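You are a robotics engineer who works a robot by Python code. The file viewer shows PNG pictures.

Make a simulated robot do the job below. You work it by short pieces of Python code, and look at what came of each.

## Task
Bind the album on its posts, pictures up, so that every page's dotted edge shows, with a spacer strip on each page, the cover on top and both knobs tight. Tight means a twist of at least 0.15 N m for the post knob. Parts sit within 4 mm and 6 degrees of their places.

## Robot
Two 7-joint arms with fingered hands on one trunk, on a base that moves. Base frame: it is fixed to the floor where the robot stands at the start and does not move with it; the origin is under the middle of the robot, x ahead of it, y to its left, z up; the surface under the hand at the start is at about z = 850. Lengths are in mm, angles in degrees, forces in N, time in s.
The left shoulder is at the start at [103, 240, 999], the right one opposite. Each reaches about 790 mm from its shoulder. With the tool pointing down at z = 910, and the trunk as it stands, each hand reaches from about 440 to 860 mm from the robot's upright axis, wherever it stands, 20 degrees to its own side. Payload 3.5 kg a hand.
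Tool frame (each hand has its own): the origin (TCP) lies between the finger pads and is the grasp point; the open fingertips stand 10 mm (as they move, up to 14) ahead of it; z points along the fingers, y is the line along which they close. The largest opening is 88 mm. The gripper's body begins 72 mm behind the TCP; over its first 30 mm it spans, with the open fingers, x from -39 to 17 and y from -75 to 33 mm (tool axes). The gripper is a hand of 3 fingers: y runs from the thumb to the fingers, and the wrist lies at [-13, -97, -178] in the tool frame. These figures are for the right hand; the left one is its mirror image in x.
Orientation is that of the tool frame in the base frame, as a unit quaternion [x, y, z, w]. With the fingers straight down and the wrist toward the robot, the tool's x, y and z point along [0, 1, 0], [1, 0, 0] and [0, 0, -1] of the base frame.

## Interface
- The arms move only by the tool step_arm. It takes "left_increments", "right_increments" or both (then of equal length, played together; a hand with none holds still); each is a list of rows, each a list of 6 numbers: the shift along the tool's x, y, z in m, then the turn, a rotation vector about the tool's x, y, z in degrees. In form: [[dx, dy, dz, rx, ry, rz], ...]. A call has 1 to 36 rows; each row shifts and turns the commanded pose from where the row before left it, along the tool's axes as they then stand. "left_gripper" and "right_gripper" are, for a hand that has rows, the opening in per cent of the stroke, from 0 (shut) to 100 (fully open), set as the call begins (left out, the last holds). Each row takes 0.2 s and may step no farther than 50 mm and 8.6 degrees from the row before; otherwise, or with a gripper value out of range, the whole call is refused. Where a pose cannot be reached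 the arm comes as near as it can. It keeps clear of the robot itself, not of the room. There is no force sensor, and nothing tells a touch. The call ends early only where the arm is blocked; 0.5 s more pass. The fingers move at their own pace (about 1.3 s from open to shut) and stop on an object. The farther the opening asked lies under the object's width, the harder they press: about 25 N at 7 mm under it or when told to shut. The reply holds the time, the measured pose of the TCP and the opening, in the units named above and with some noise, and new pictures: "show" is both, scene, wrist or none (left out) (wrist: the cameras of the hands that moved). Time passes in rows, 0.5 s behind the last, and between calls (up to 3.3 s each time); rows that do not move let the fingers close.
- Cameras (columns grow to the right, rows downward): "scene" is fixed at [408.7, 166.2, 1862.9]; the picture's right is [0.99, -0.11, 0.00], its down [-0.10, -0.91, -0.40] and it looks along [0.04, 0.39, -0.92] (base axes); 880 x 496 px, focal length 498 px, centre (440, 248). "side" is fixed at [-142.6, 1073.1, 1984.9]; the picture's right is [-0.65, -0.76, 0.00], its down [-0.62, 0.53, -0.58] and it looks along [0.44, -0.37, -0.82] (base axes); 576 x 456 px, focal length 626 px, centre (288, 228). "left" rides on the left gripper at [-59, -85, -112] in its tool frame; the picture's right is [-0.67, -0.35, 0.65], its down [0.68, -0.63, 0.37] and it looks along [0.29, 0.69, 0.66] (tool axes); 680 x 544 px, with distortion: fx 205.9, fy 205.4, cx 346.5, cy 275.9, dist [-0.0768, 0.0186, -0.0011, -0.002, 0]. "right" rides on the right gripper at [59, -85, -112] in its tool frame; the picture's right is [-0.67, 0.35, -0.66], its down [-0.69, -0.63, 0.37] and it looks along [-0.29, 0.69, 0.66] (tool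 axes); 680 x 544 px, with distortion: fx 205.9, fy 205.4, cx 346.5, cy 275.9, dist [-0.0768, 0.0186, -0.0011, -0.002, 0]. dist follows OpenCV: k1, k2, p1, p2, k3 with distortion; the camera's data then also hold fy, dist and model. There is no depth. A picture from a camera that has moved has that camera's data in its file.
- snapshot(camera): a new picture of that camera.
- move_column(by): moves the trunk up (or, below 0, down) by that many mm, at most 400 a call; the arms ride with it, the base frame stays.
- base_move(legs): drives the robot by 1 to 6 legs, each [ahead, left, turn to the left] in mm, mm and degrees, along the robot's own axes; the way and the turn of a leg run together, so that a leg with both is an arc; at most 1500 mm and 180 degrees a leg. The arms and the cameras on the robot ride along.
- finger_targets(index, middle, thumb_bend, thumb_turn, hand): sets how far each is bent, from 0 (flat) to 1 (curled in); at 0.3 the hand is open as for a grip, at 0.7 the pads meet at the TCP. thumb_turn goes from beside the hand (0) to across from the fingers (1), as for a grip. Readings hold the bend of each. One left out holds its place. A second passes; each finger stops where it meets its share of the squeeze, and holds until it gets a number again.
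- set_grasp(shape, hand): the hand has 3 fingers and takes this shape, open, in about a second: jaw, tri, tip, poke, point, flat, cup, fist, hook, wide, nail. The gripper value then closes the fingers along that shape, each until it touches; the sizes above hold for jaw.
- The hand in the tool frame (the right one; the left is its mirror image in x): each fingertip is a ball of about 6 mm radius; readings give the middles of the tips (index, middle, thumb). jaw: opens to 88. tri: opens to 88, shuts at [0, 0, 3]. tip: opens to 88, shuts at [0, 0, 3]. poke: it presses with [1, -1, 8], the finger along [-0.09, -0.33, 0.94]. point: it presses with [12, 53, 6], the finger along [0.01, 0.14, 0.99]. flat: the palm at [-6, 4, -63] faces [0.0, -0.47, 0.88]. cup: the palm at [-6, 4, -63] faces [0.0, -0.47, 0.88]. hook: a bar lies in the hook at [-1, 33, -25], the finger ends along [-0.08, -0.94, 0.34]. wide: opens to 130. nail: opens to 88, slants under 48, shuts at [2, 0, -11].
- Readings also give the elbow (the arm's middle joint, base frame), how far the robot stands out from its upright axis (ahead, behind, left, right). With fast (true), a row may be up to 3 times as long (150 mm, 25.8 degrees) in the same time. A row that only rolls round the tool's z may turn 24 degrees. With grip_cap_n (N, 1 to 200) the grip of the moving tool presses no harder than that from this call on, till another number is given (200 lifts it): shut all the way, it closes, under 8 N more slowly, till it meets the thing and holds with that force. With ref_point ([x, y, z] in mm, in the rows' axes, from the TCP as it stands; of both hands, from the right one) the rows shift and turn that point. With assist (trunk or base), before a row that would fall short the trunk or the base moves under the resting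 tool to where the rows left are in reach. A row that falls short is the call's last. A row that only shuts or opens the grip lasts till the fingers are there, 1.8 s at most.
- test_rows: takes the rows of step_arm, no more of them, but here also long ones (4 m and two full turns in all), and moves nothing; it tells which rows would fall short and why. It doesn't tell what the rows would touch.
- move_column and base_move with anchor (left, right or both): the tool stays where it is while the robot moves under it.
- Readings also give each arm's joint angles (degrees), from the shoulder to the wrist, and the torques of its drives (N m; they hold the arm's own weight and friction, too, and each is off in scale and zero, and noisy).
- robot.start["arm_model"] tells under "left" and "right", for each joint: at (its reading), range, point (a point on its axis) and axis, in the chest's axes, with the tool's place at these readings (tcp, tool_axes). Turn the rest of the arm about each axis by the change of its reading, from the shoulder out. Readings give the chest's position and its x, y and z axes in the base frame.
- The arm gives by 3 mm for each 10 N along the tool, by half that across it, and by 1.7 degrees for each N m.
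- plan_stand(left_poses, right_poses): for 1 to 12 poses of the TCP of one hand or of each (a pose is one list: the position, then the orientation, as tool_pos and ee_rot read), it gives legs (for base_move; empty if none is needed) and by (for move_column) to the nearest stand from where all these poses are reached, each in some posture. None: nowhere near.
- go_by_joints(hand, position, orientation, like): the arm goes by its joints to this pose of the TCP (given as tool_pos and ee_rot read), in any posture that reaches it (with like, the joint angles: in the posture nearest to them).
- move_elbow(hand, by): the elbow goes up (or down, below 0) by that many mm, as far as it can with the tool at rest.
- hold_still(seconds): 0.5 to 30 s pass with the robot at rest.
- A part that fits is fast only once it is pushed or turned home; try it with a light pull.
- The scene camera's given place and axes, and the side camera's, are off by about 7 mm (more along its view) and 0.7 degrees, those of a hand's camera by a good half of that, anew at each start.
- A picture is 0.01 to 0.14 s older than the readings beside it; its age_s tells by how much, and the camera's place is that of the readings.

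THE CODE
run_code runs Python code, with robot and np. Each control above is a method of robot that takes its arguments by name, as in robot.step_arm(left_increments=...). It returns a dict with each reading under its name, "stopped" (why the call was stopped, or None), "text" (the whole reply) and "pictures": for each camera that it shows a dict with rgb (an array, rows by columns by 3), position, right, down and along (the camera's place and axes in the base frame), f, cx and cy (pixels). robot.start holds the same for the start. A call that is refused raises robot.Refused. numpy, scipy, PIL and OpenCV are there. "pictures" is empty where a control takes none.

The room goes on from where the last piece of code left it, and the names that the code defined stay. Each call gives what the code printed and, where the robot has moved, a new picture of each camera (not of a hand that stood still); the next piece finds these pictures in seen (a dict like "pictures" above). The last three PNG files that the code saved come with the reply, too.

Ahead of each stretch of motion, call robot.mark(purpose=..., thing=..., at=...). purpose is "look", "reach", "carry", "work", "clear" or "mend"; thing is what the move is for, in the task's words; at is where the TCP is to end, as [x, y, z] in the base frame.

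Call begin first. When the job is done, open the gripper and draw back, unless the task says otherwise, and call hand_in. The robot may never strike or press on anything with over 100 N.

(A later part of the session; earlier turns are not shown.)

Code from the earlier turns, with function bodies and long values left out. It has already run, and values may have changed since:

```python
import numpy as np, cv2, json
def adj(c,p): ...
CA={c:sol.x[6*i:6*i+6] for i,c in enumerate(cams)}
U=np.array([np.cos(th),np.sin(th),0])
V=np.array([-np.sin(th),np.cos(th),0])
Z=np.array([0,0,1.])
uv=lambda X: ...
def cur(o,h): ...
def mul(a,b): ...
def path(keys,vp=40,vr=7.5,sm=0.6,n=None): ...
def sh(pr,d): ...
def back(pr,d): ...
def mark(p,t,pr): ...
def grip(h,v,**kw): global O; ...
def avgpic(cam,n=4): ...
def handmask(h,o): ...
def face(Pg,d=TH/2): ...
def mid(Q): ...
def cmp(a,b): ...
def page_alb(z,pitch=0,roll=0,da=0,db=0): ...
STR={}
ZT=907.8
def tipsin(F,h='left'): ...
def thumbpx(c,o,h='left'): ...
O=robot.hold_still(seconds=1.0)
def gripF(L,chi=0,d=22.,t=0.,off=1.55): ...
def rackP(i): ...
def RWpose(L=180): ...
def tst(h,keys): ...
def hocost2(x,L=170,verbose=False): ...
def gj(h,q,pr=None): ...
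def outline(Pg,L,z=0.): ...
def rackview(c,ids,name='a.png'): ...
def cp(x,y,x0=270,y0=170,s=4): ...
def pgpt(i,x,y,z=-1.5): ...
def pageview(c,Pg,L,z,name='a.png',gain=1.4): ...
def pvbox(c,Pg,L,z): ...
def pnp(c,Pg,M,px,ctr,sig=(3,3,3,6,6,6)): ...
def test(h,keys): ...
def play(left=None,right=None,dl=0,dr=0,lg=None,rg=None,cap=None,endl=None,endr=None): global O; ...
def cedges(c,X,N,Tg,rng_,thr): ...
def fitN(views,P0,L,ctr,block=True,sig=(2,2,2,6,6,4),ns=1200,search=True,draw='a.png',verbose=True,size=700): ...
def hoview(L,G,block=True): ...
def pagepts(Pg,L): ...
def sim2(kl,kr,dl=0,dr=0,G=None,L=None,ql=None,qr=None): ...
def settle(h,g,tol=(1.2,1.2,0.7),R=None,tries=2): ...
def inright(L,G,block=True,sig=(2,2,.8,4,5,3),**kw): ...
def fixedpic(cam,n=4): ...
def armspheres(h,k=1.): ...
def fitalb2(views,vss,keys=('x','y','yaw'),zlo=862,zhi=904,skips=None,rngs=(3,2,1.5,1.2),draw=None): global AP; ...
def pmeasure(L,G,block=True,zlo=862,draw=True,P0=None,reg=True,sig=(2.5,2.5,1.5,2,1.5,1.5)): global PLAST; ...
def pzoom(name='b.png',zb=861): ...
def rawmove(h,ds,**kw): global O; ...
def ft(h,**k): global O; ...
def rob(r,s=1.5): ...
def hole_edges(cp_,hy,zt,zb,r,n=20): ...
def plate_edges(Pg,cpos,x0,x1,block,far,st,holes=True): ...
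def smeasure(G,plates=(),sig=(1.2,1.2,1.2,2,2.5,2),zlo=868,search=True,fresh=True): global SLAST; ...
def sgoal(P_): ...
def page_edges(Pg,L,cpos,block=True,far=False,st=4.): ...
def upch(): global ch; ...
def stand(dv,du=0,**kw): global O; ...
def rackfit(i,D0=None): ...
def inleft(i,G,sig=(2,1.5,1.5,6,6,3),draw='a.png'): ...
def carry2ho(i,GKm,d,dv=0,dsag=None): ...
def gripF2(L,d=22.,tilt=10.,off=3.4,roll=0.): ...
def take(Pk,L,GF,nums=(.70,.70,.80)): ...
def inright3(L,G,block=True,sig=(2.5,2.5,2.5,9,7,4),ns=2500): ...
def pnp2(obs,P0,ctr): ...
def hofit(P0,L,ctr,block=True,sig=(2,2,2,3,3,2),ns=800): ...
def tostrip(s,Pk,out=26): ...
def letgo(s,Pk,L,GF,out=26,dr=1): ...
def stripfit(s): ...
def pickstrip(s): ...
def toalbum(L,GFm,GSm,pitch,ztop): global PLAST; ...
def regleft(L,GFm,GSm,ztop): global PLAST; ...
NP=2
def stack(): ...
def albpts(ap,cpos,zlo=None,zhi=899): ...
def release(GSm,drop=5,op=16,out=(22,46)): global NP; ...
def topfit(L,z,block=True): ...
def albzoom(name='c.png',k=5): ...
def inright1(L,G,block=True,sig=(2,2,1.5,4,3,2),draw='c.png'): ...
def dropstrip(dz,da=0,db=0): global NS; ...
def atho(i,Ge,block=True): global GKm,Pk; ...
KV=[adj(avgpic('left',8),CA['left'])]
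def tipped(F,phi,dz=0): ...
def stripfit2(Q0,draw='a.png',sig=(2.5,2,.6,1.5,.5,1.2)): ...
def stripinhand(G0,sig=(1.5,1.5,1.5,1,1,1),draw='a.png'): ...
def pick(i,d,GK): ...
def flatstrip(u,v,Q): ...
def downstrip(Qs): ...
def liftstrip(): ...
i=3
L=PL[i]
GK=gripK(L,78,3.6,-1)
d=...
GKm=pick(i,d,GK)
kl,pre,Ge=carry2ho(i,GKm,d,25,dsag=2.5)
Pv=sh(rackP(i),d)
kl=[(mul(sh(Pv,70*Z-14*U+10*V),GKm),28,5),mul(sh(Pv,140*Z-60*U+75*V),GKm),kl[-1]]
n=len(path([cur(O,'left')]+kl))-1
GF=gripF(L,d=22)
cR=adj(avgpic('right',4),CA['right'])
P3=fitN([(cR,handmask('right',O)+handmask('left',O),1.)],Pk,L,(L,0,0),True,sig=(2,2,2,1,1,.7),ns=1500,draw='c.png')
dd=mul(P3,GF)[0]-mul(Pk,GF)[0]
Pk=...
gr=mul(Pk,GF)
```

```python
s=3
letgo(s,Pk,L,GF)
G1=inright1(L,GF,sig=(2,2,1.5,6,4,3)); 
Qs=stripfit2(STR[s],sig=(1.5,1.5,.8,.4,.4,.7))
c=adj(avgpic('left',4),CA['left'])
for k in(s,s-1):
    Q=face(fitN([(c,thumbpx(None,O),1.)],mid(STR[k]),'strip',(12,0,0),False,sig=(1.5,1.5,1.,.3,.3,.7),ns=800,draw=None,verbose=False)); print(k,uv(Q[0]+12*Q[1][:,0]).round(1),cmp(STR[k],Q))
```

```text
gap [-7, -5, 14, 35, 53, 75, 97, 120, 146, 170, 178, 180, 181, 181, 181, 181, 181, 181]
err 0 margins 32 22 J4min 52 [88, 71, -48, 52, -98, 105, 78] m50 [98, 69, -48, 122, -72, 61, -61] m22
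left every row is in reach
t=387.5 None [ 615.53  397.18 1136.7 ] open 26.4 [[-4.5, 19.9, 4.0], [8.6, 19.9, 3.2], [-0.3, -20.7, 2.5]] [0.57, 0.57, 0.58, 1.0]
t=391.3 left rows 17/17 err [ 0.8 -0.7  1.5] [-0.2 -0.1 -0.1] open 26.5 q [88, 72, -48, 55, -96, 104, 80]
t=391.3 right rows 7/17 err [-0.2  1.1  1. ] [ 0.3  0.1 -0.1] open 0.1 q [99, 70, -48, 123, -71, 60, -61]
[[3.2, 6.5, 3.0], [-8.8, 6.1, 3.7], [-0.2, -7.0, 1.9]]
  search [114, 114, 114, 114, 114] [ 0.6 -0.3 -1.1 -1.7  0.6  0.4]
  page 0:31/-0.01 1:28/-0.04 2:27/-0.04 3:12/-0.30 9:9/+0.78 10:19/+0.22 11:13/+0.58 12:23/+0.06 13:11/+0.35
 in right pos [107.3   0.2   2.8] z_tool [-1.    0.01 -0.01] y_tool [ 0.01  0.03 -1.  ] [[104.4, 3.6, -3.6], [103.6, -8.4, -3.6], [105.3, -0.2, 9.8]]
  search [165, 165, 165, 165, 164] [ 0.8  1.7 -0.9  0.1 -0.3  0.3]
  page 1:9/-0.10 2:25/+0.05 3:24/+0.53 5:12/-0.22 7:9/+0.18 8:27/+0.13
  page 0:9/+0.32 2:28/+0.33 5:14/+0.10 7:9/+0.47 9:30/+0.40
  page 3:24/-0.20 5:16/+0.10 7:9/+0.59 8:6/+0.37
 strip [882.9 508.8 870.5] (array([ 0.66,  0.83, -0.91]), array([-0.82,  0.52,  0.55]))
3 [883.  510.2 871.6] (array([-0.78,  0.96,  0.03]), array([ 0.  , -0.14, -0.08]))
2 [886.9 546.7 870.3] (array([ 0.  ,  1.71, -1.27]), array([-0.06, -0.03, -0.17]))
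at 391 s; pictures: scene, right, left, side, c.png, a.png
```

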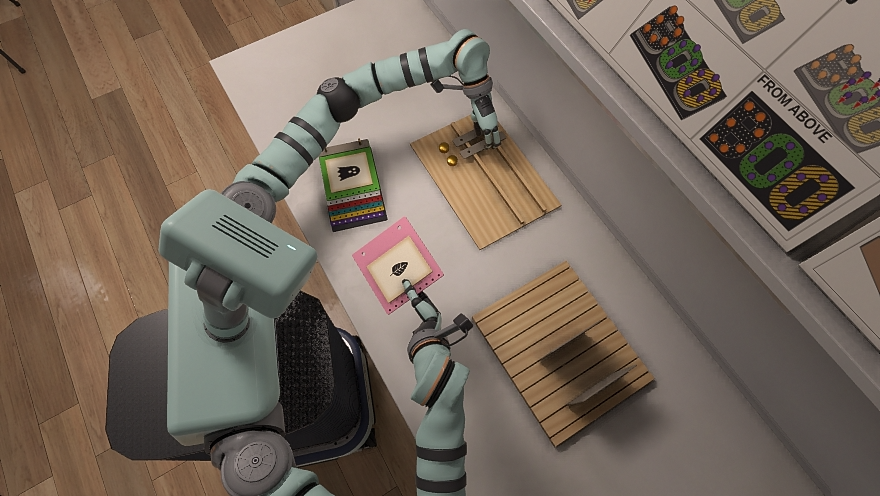

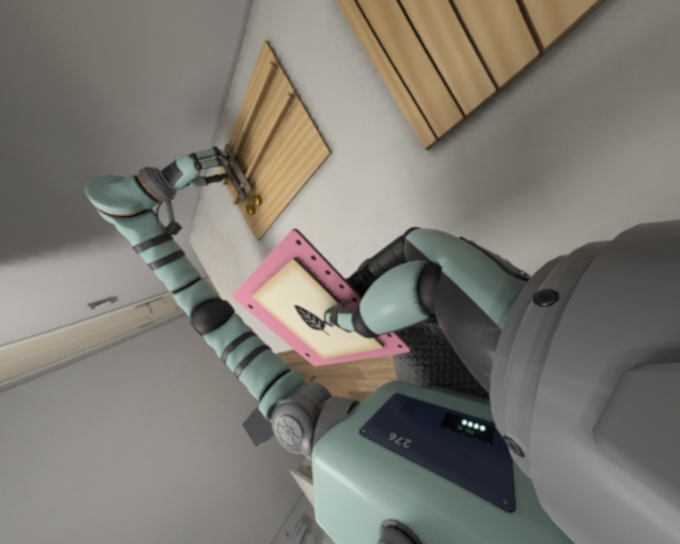

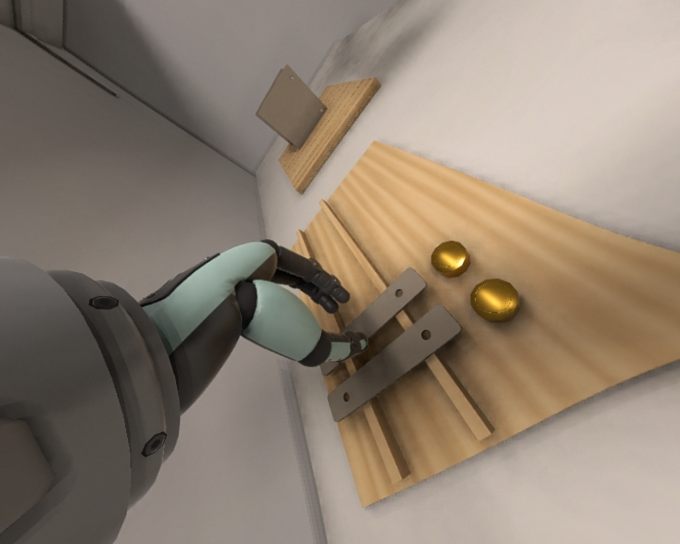

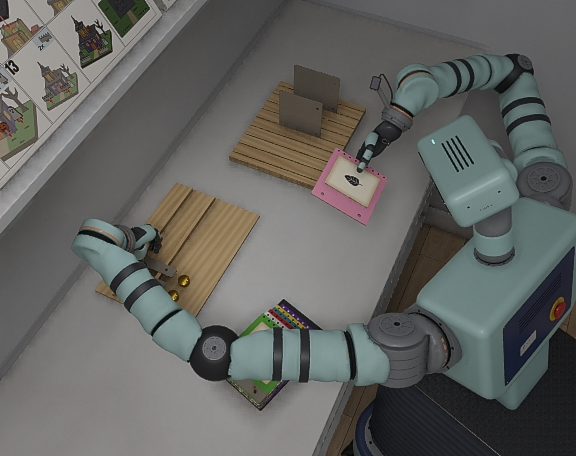

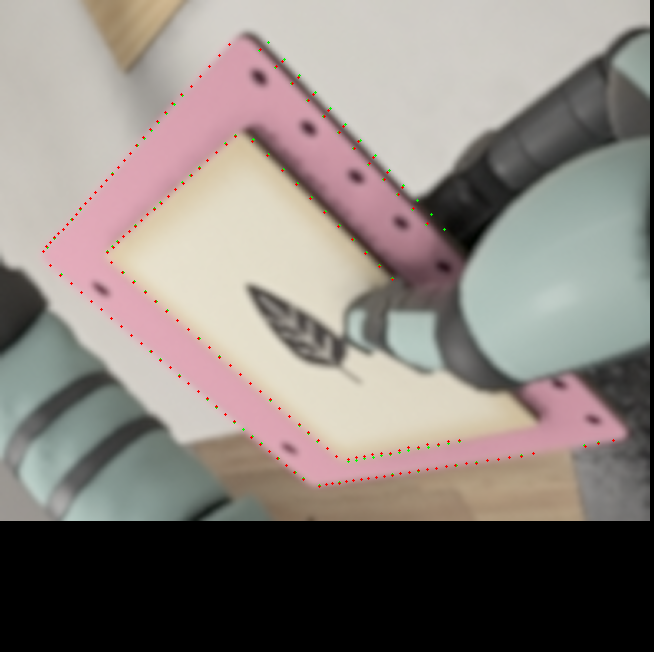

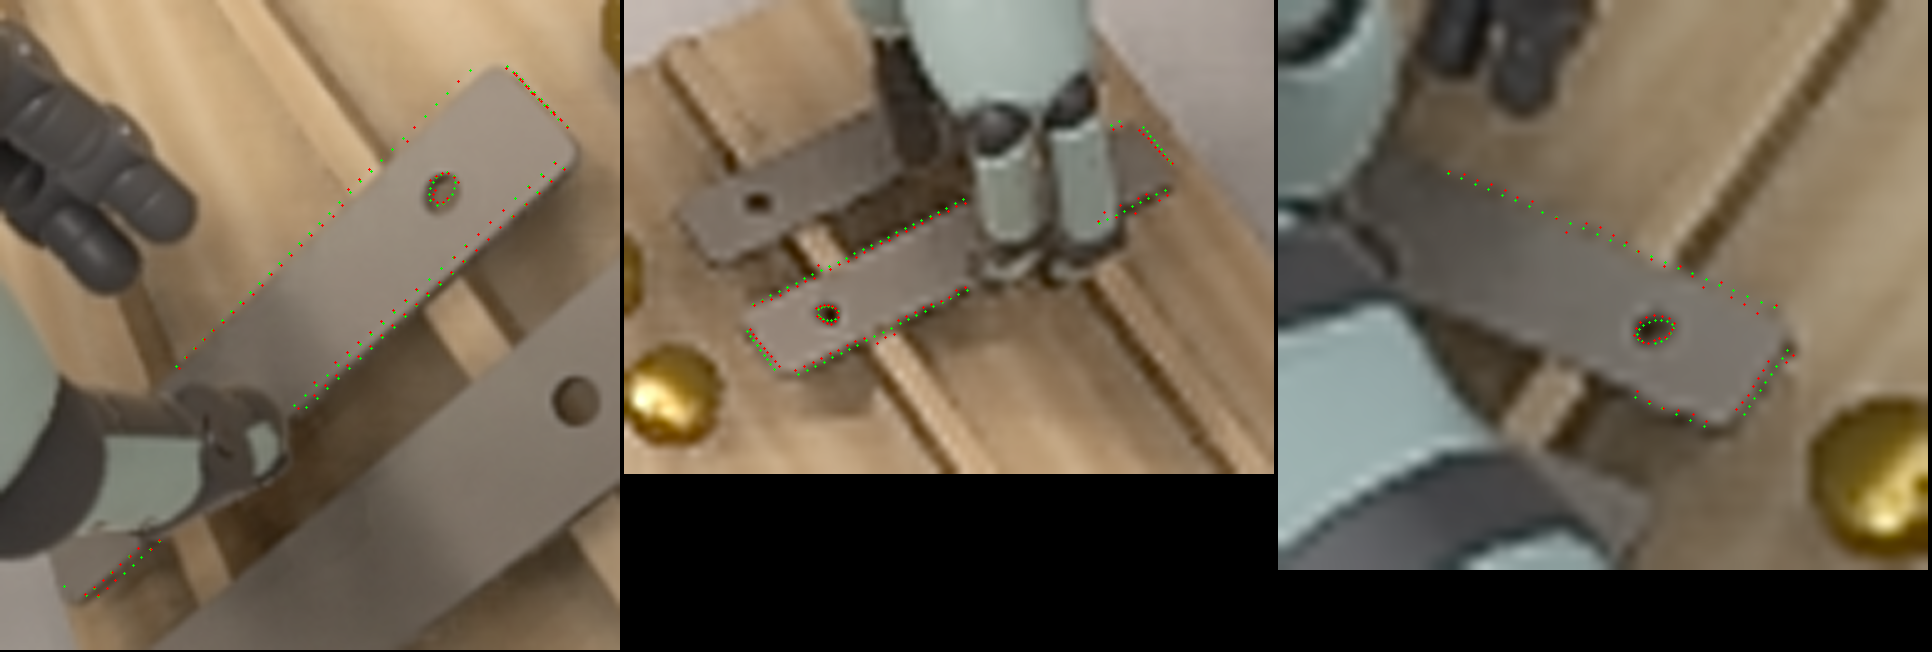

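```python
KV.append(adj(avgpic('left',8),CA['left']))
Qs=flatstrip(882.9,507.7,STR[3]); gs=downstrip(Qs)
```

```text
t=392.3 left rows 4/4 err [-0.3  0.3  0.1] [0.2 0.4 0.1] open 26.5 q [85, 72, -48, 56, -96, 101, 80]
[880.52 508.08 872.2 ] [[31.5, -6.7, -3.6], [31.6, 6.3, -2.1], [-9.0, -2.5, -1.7]]
neighbour face below TCP 1.38 (good: 1.5..1.8)
  search [163, 160, 158, 158, 158] [-0.6  0.   0.1  0.1 -0.2  0.2]
  page 1:9/-0.39 2:21/-0.12 3:32/-0.01 5:13/+0.01 7:9/+0.04 8:15/+0.11
  page 0:5/+0.40 2:22/+0.35 4:1/-0.59 5:14/+0.12 7:9/+0.57 9:29/+0.35
  page 3:27/+0.34 5:16/+0.10 7:9/+0.68 8:9/+0.46
 strip [882.7 508.5 871.3] (array([-0.78, -0.25, -0.22]), array([-0.03, -0.07,  0.08]))
[[32.3, -6.5, -3.4], [32.4, 6.5, -2.0], [-8.3, -2.3, -1.5]]
at 392 s; pictures: scene, left, side, a.png
```

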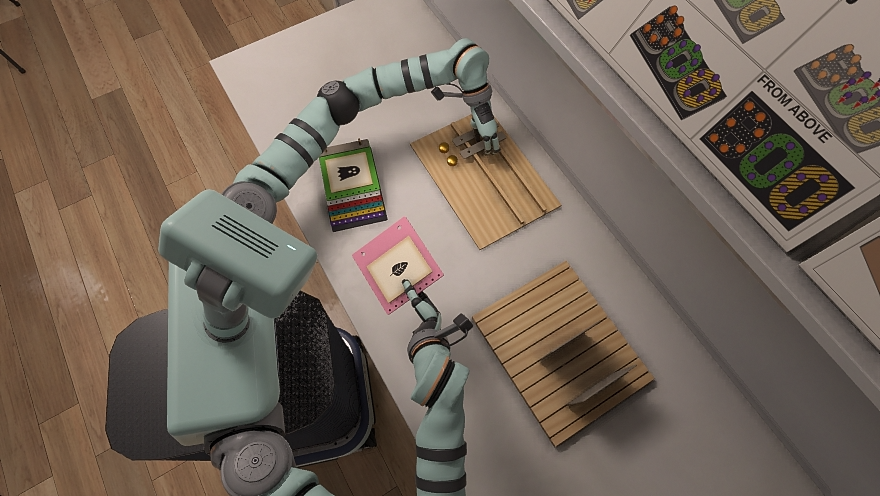

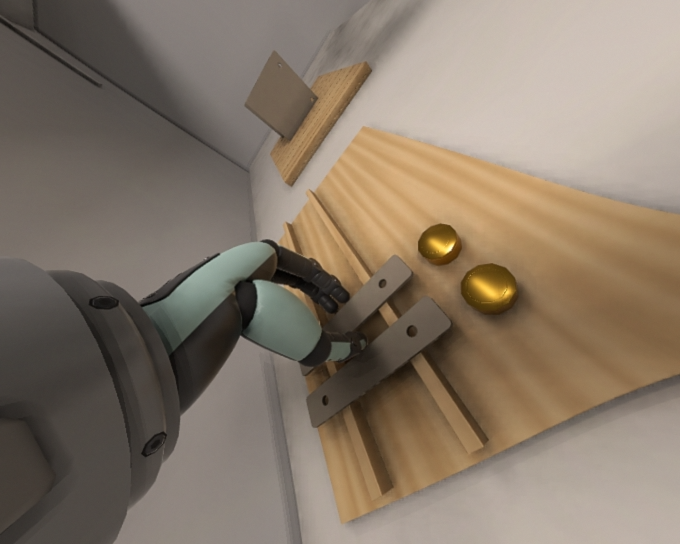

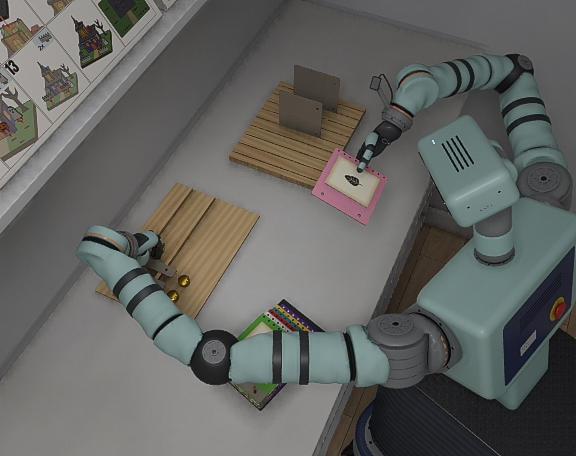

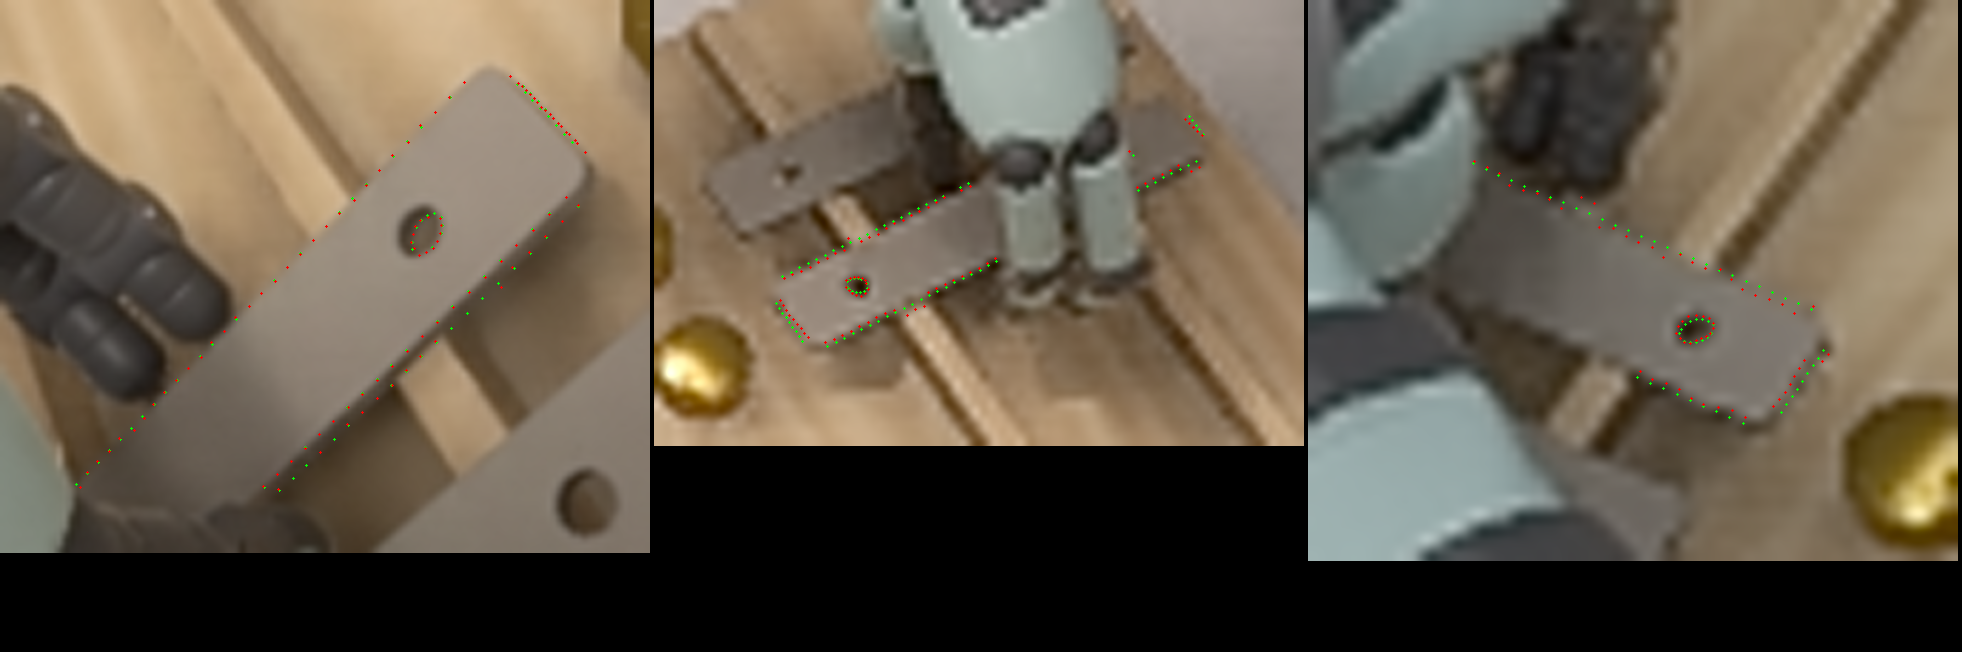

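```python
KV.append(adj(avgpic('left',8),CA['left']))
GSm=liftstrip()
G2=inright1(L,G1,draw=None); print(O['right_fingertips'])
tips=np.array(O['left_fingertips'])
if GSm is not None and tips[:2,1].mean()-tips[2,1]>28:
    GFm=G2; _=toalbum(L,GFm,GSm,7,854+5.4*NP)
    GFm=pmeasure(L,GFm,reg=False,draw=True,sig=(2.5,2.5,3,4,2,1.5)); print(O['right_fingertips'])
```

```text
t=393.2 None [880.47 508.21 872.4 ] open 19.3 [[-5.6, 13.7, 3.3], [8.8, 15.1, 2.8], [-0.7, -16.7, 1.8]] [0.63, 0.62, 0.6, 1.0]
gap 31.099999999999998
t=394.5 left rows 4/4 err [-0.  -0.1 -0.2] [0. 0. 0.] open 18.4 q [87, 72, -48, 55, -96, 103, 80]
[[-4.4, 13.8, 3.6], [8.8, 15.1, 2.8], [-0.7, -16.7, 1.8]]
  search [74, 73, 73, 71, 70] [-0.   0.3 -0.3 -1.5 -2.8 -0.3]
  page 1:9/-0.36 2:19/-0.04 3:30/-0.00 5:13/-0.07 7:9/+0.15 8:17/+0.06
pos [12.7 -2.3 -0.1] z_tool [ 0.02  0.04 -1.  ] y_tool [1.   0.02 0.03] [[26.6, -6.3, -3.5], [27.7, 6.8, -2.2], [-4.0, -3.2, -2.3]]
  search [117, 117, 117, 117, 117] [-0.6 -0.4  0.2  0.5 -0.6 -0.2]
  page 0:31/-0.05 1:28/-0.09 2:27/-0.02 3:12/-0.41 9:11/+0.69 10:19/+0.21 11:14/+0.50 12:23/+0.08 13:11/+0.41
 in right pos [107.5   0.5   2.4] z_tool [-1.    0.   -0.01] y_tool [ 0.01  0.02 -1.  ] [[104.6, 3.9, -4.0], [103.8, -8.1, -3.9], [104.3, -0.3, 9.0]]
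[[3.2, 6.5, 3.0], [-8.8, 6.1, 3.7], [-0.7, -6.6, 3.2]]
gap [179, 179, 168, 147, 130, 115, 104, 97, 95, 100, 96, 93]
err 0 margins 26 18 J4min 55 [57, 121, -55, 85, -57, 106, 40] m26 [125, 22, -73, 109, -111, 53, 17] m35
t=397.2 left rows 11/11 err [0.2 1.2 0.4] [-0.4  0.2 -0.1] open 18.4 q [56, 123, -54, 86, -55, 105, 40]
t=397.2 right rows 10/11 err [ 1.  -1.3 -0. ] [-0.4 -0.1  0.1] open 0.2 q [124, 23, -72, 110, -112, 55, 16]
  alb 0:27/-0.08 4:8/-0.03 5:9/+0.02 6:9/+0.19 7:9/+0.16 8:9/-0.09 9:9/+0.01 cam [-0.03  1.49 -0.07 -0.01 -0.04 -0.01]
  alb 3:2/-0.19 cam [-0.   -0.01 -0.    0.   -0.    0.  ]
  alb 1:55/+0.02 3:4/+0.19 cam [ 0.01 -0.01  0.    0.    0.   -0.  ]
  album shift [ 0.14 -0.28] yaw 0.12
  search [416, 416, 416, 416, 416] [ 1.4 -1.5 -0.7 -0.5 -1.3  1.8]
  page 0:31/+0.09 1:31/+0.06 2:28/-0.10 3:24/-0.07 8:28/+0.63 10:19/+0.52 11:19/+0.52 12:23/-0.26 13:14/+0.54
  page 0:31/-0.17 1:31/+0.19 2:28/+0.05 4:14/-0.52 5:14/+0.22 9:19/+0.28 10:19/+0.13 11:19/+0.62 12:23/+0.56 13:16/+0.02
  page 0:29/+0.51 3:21/+0.33 4:16/+0.33 5:16/+0.35 7:31/+0.21 8:28/+0.10 10:19/+0.78 11:19/-0.04 12:23/+0.42 13:17/+0.71
 near [ 78.12  -0.46 956.17]  far [ 75.56  -0.51 954.99] pitch 8.6 roll 0.8
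  pos [106.8  -0.9   1.1] z_tool [-1.    0.04  0.01] y_tool [-0.01  0.03 -1.  ]
[[3.2, 6.5, 3.0], [-8.8, 5.9, 2.6], [-0.7, -6.6, 3.2]]
at 397 s; pictures: scene, right, left, side, b.png, a.png
```

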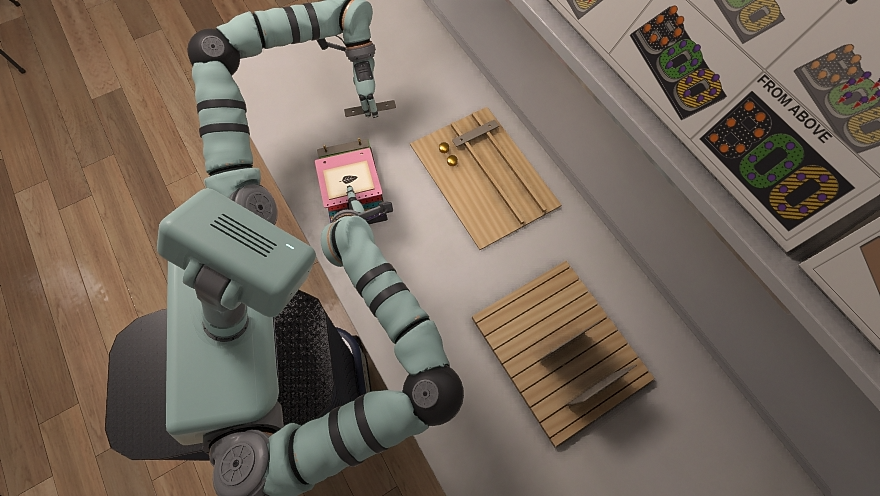

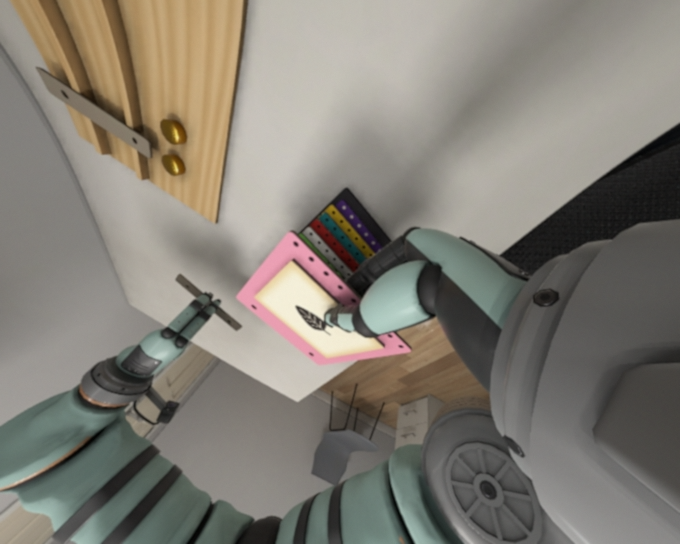

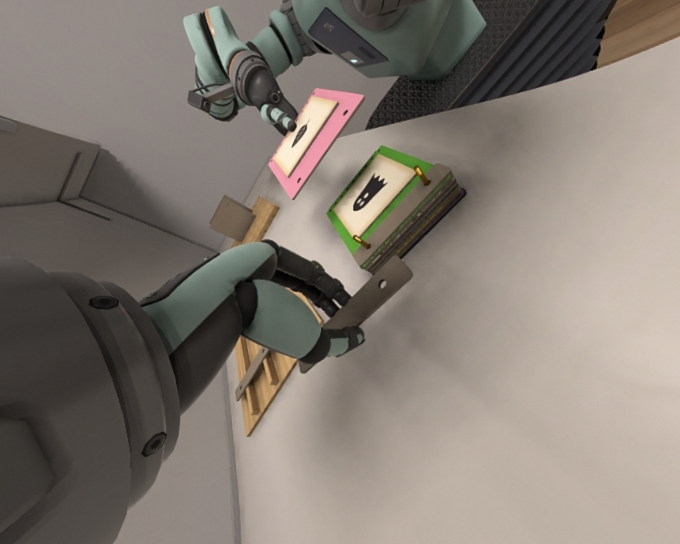

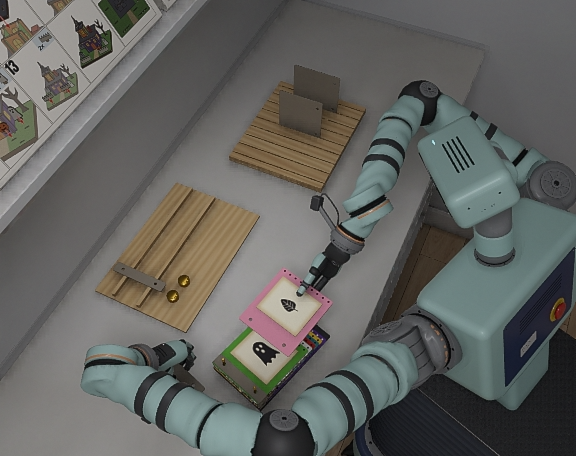

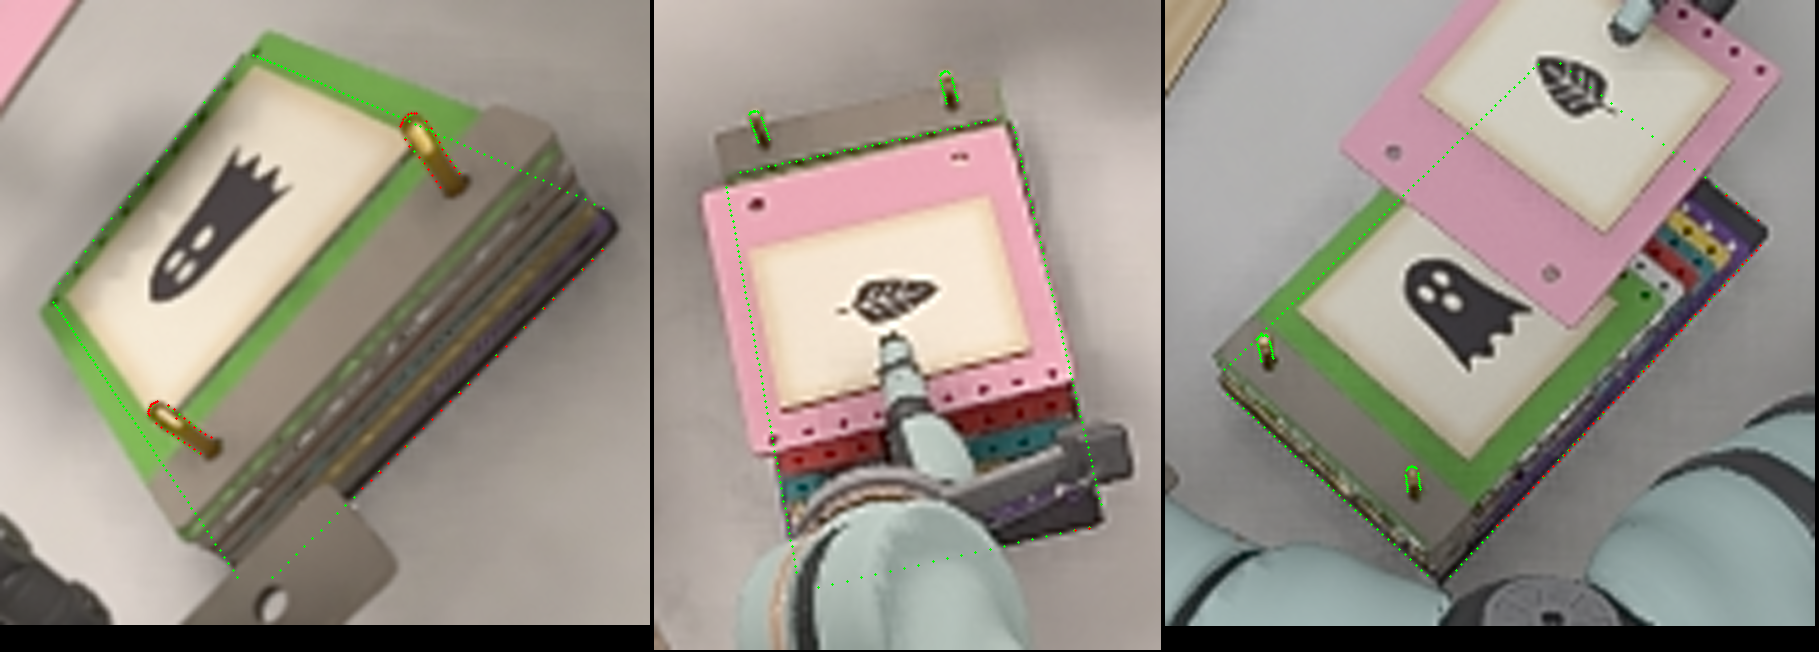

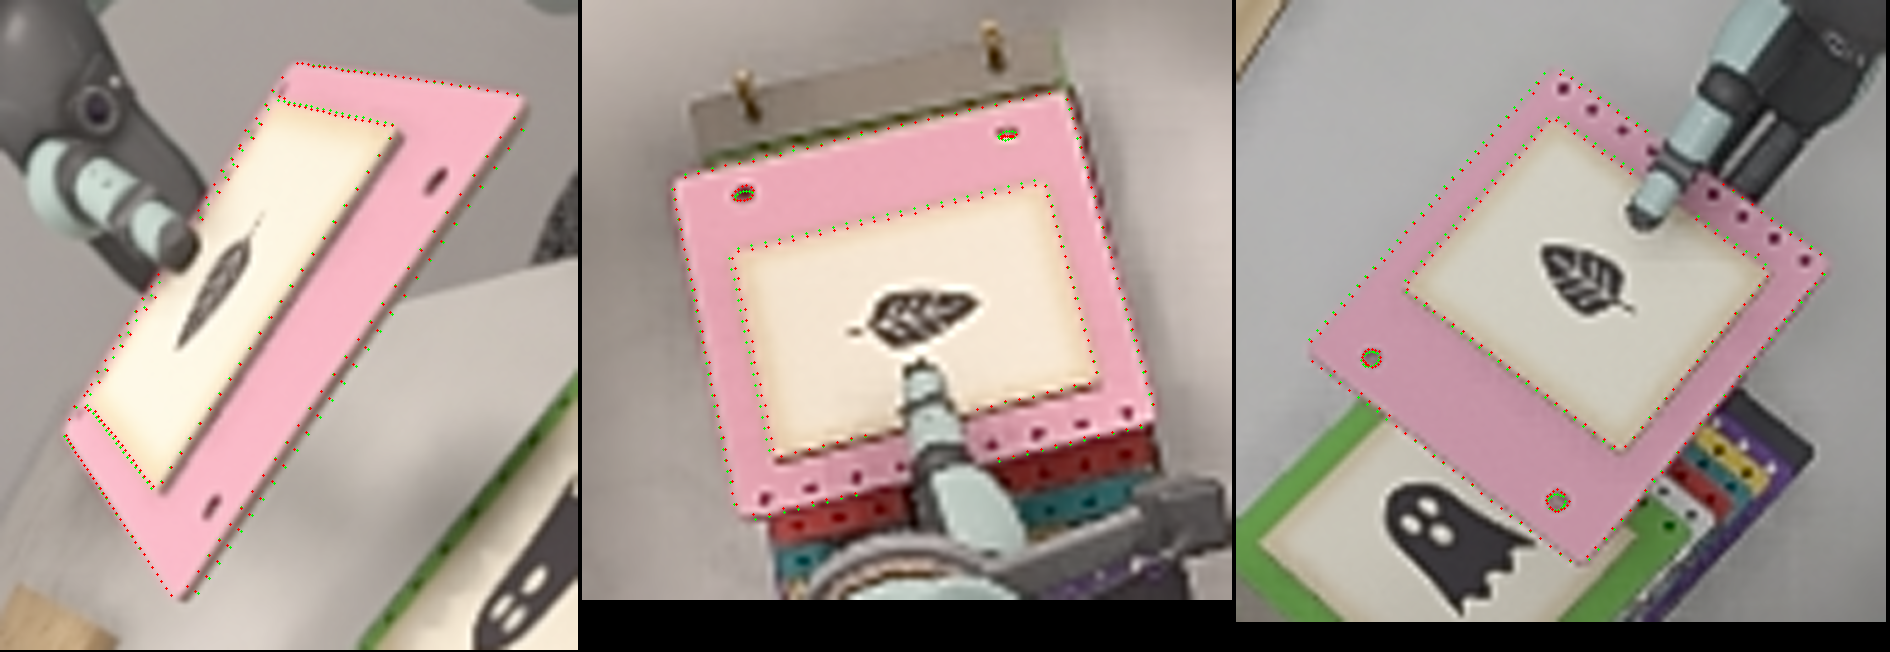

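```python
zu=854+5.4*NP
kk=[(mul(page_alb(ZT+16,8,da=12),GFm),28,5),(mul(page_alb(ZT+5,8),GFm),12,4)]
if test('right',kk+[mul(page_alb(zu+3.5,14),GFm)]):
    play(right=kk); print(O['right_fingertips'])
    GFm=pmeasure(L,GFm,reg=False,sig=(2.5,2.5,2,3,1.5,1.5)); pzoom(zb=888)
```

```text
right every row is in reach
t=398.9 right rows 6/6 err [-0.4  0.9 -2.4] [0.1 0.1 0. ] open 0.1 q [124, 7, -76, 95, -120, 52, 21]
[[3.2, 6.5, 3.0], [-8.8, 5.9, 2.6], [-0.7, -6.6, 3.2]]
  search [465, 465, 465, 465, 465] [ 0.5  1.8  1.1  0.6 -0.  -0.9]
  page 0:31/+0.09 1:30/+0.16 2:28/-0.03 3:22/-0.06 4:7/-0.35 5:9/-0.11 8:17/+0.53 10:19/+0.53 11:19/+0.61 12:23/-0.22 13:19/+0.56
  page 1:31/+0.15 2:28/+0.15 4:14/+0.20 5:12/-0.52 6:31/-0.08 9:14/+0.55 10:19/+0.20 11:19/+0.52 12:23/+0.37 13:16/+0.24
  page 0:31/+0.35 3:21/+0.29 4:16/+0.03 5:16/-0.10 7:30/+0.09 8:26/+0.19 10:19/+0.68 11:19/+0.12 12:23/+0.27 13:18/+0.86
 near [ -1.01   1.34 911.17]  far [  0.32   1.32 912.53] pitch 8.0 roll -1.0
  pos [106.2  -1.1  -0.2] z_tool [-1.    0.02  0.02] y_tool [-0.02  0.01 -1.  ]
at 399 s; pictures: scene, right, side, a.png, b.png
```

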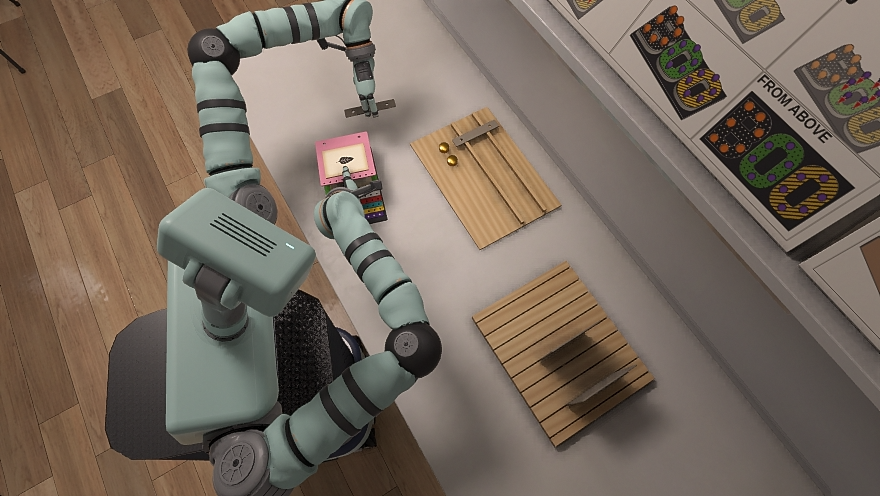

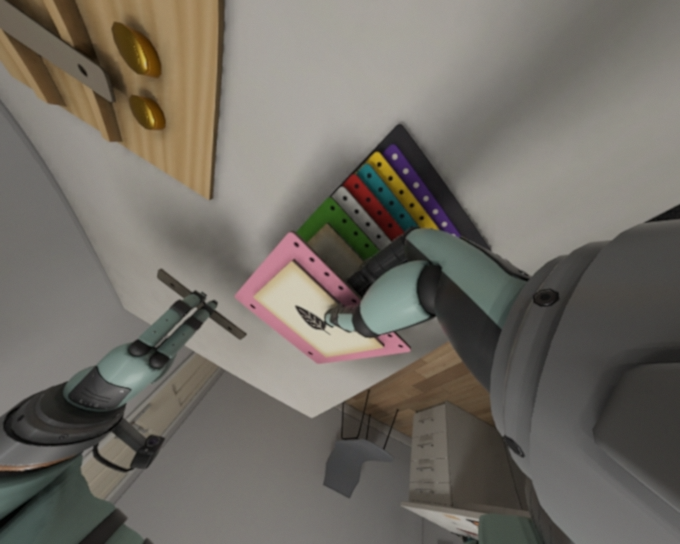

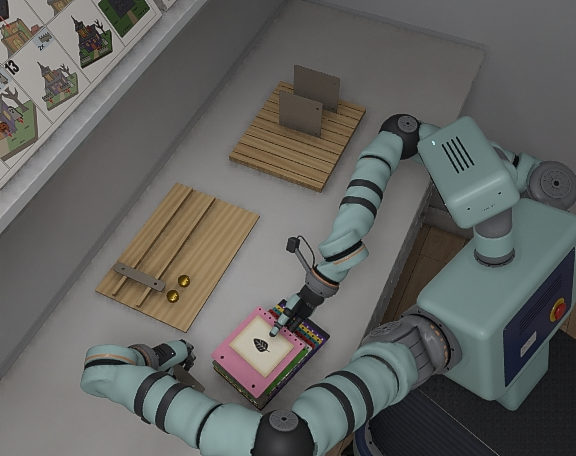

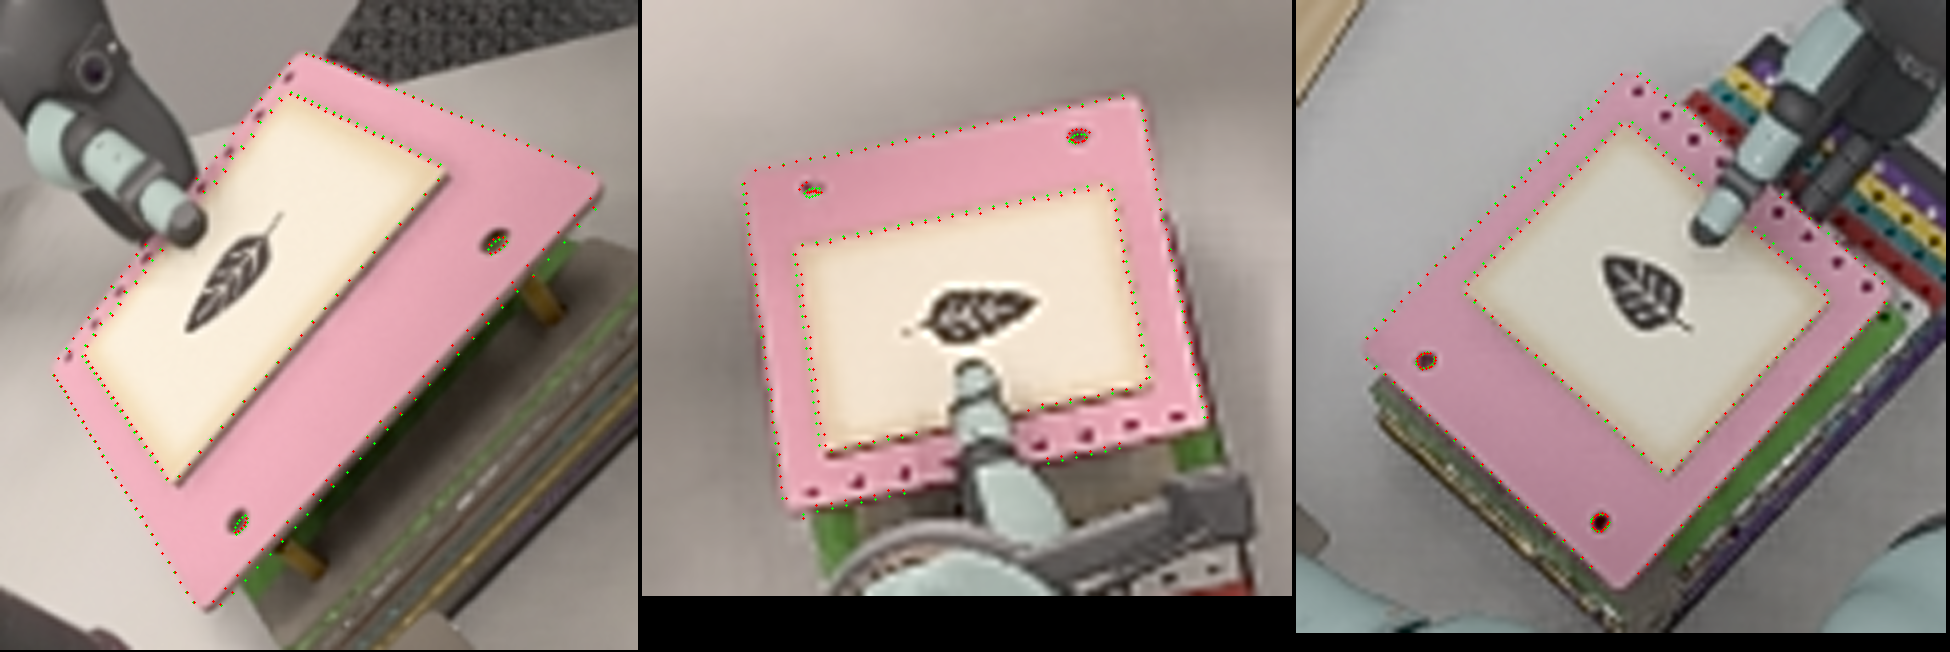

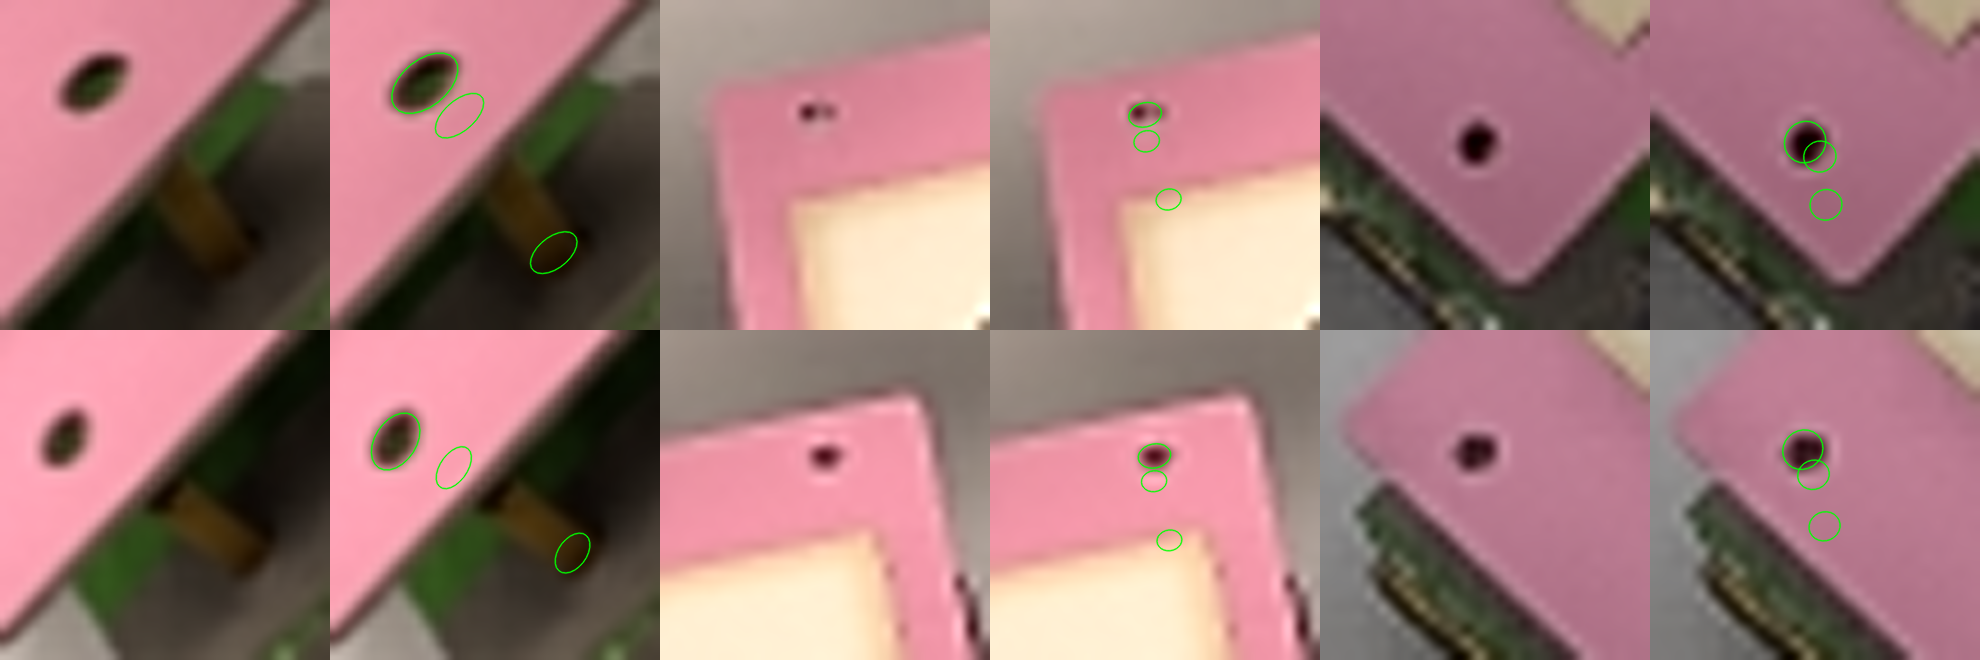

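```python
play(right=[(mul(page_alb(ZT+1.8,8),GFm),4,2)]); print(O['right_fingertips'])
GFm=pmeasure(L,GFm,reg=False,draw=False,sig=(2.5,2.5,2,3,1.5,1.5)); pzoom(zb=888)
```

```text
t=399.8 right rows 2/2 err [-0.7 -0.5  0.9] [ 0.1 -0.   0.1] open 0.1 q [123, 8, -76, 95, -118, 51, 19]
[[3.2, 6.5, 3.0], [-8.8, 5.9, 2.6], [-0.7, -6.6, 3.2]]
  search [462, 462, 462, 462, 462] [-0.7  0.9 -0.5 -0.1 -0.  -0.3]
  page 0:31/+0.17 1:31/+0.14 2:28/-0.06 3:22/+0.01 4:6/-0.31 5:11/-0.05 8:18/+0.51 10:19/+0.55 11:19/+0.55 12:23/-0.25 13:19/+0.62
  page 0:31/-0.08 1:31/+0.13 2:28/+0.17 4:14/+0.28 5:12/-0.49 9:15/+0.55 10:19/+0.25 11:19/+0.54 12:23/+0.32 13:16/+0.26
  page 0:31/+0.40 3:20/+0.25 4:14/+0.09 5:16/+0.01 7:30/+0.14 8:26/+0.19 10:19/+0.69 11:19/+0.14 12:23/+0.26 13:18/+0.89
 near [ -0.04   0.15 910.37]  far [  0.14   0.15 910.21] pitch 7.9 roll 0.1
  pos [106.9  -1.6   0.1] z_tool [-1.    0.01  0.02] y_tool [-0.02  0.01 -1.  ]
at 400 s; pictures: scene, right, side, b.png
```

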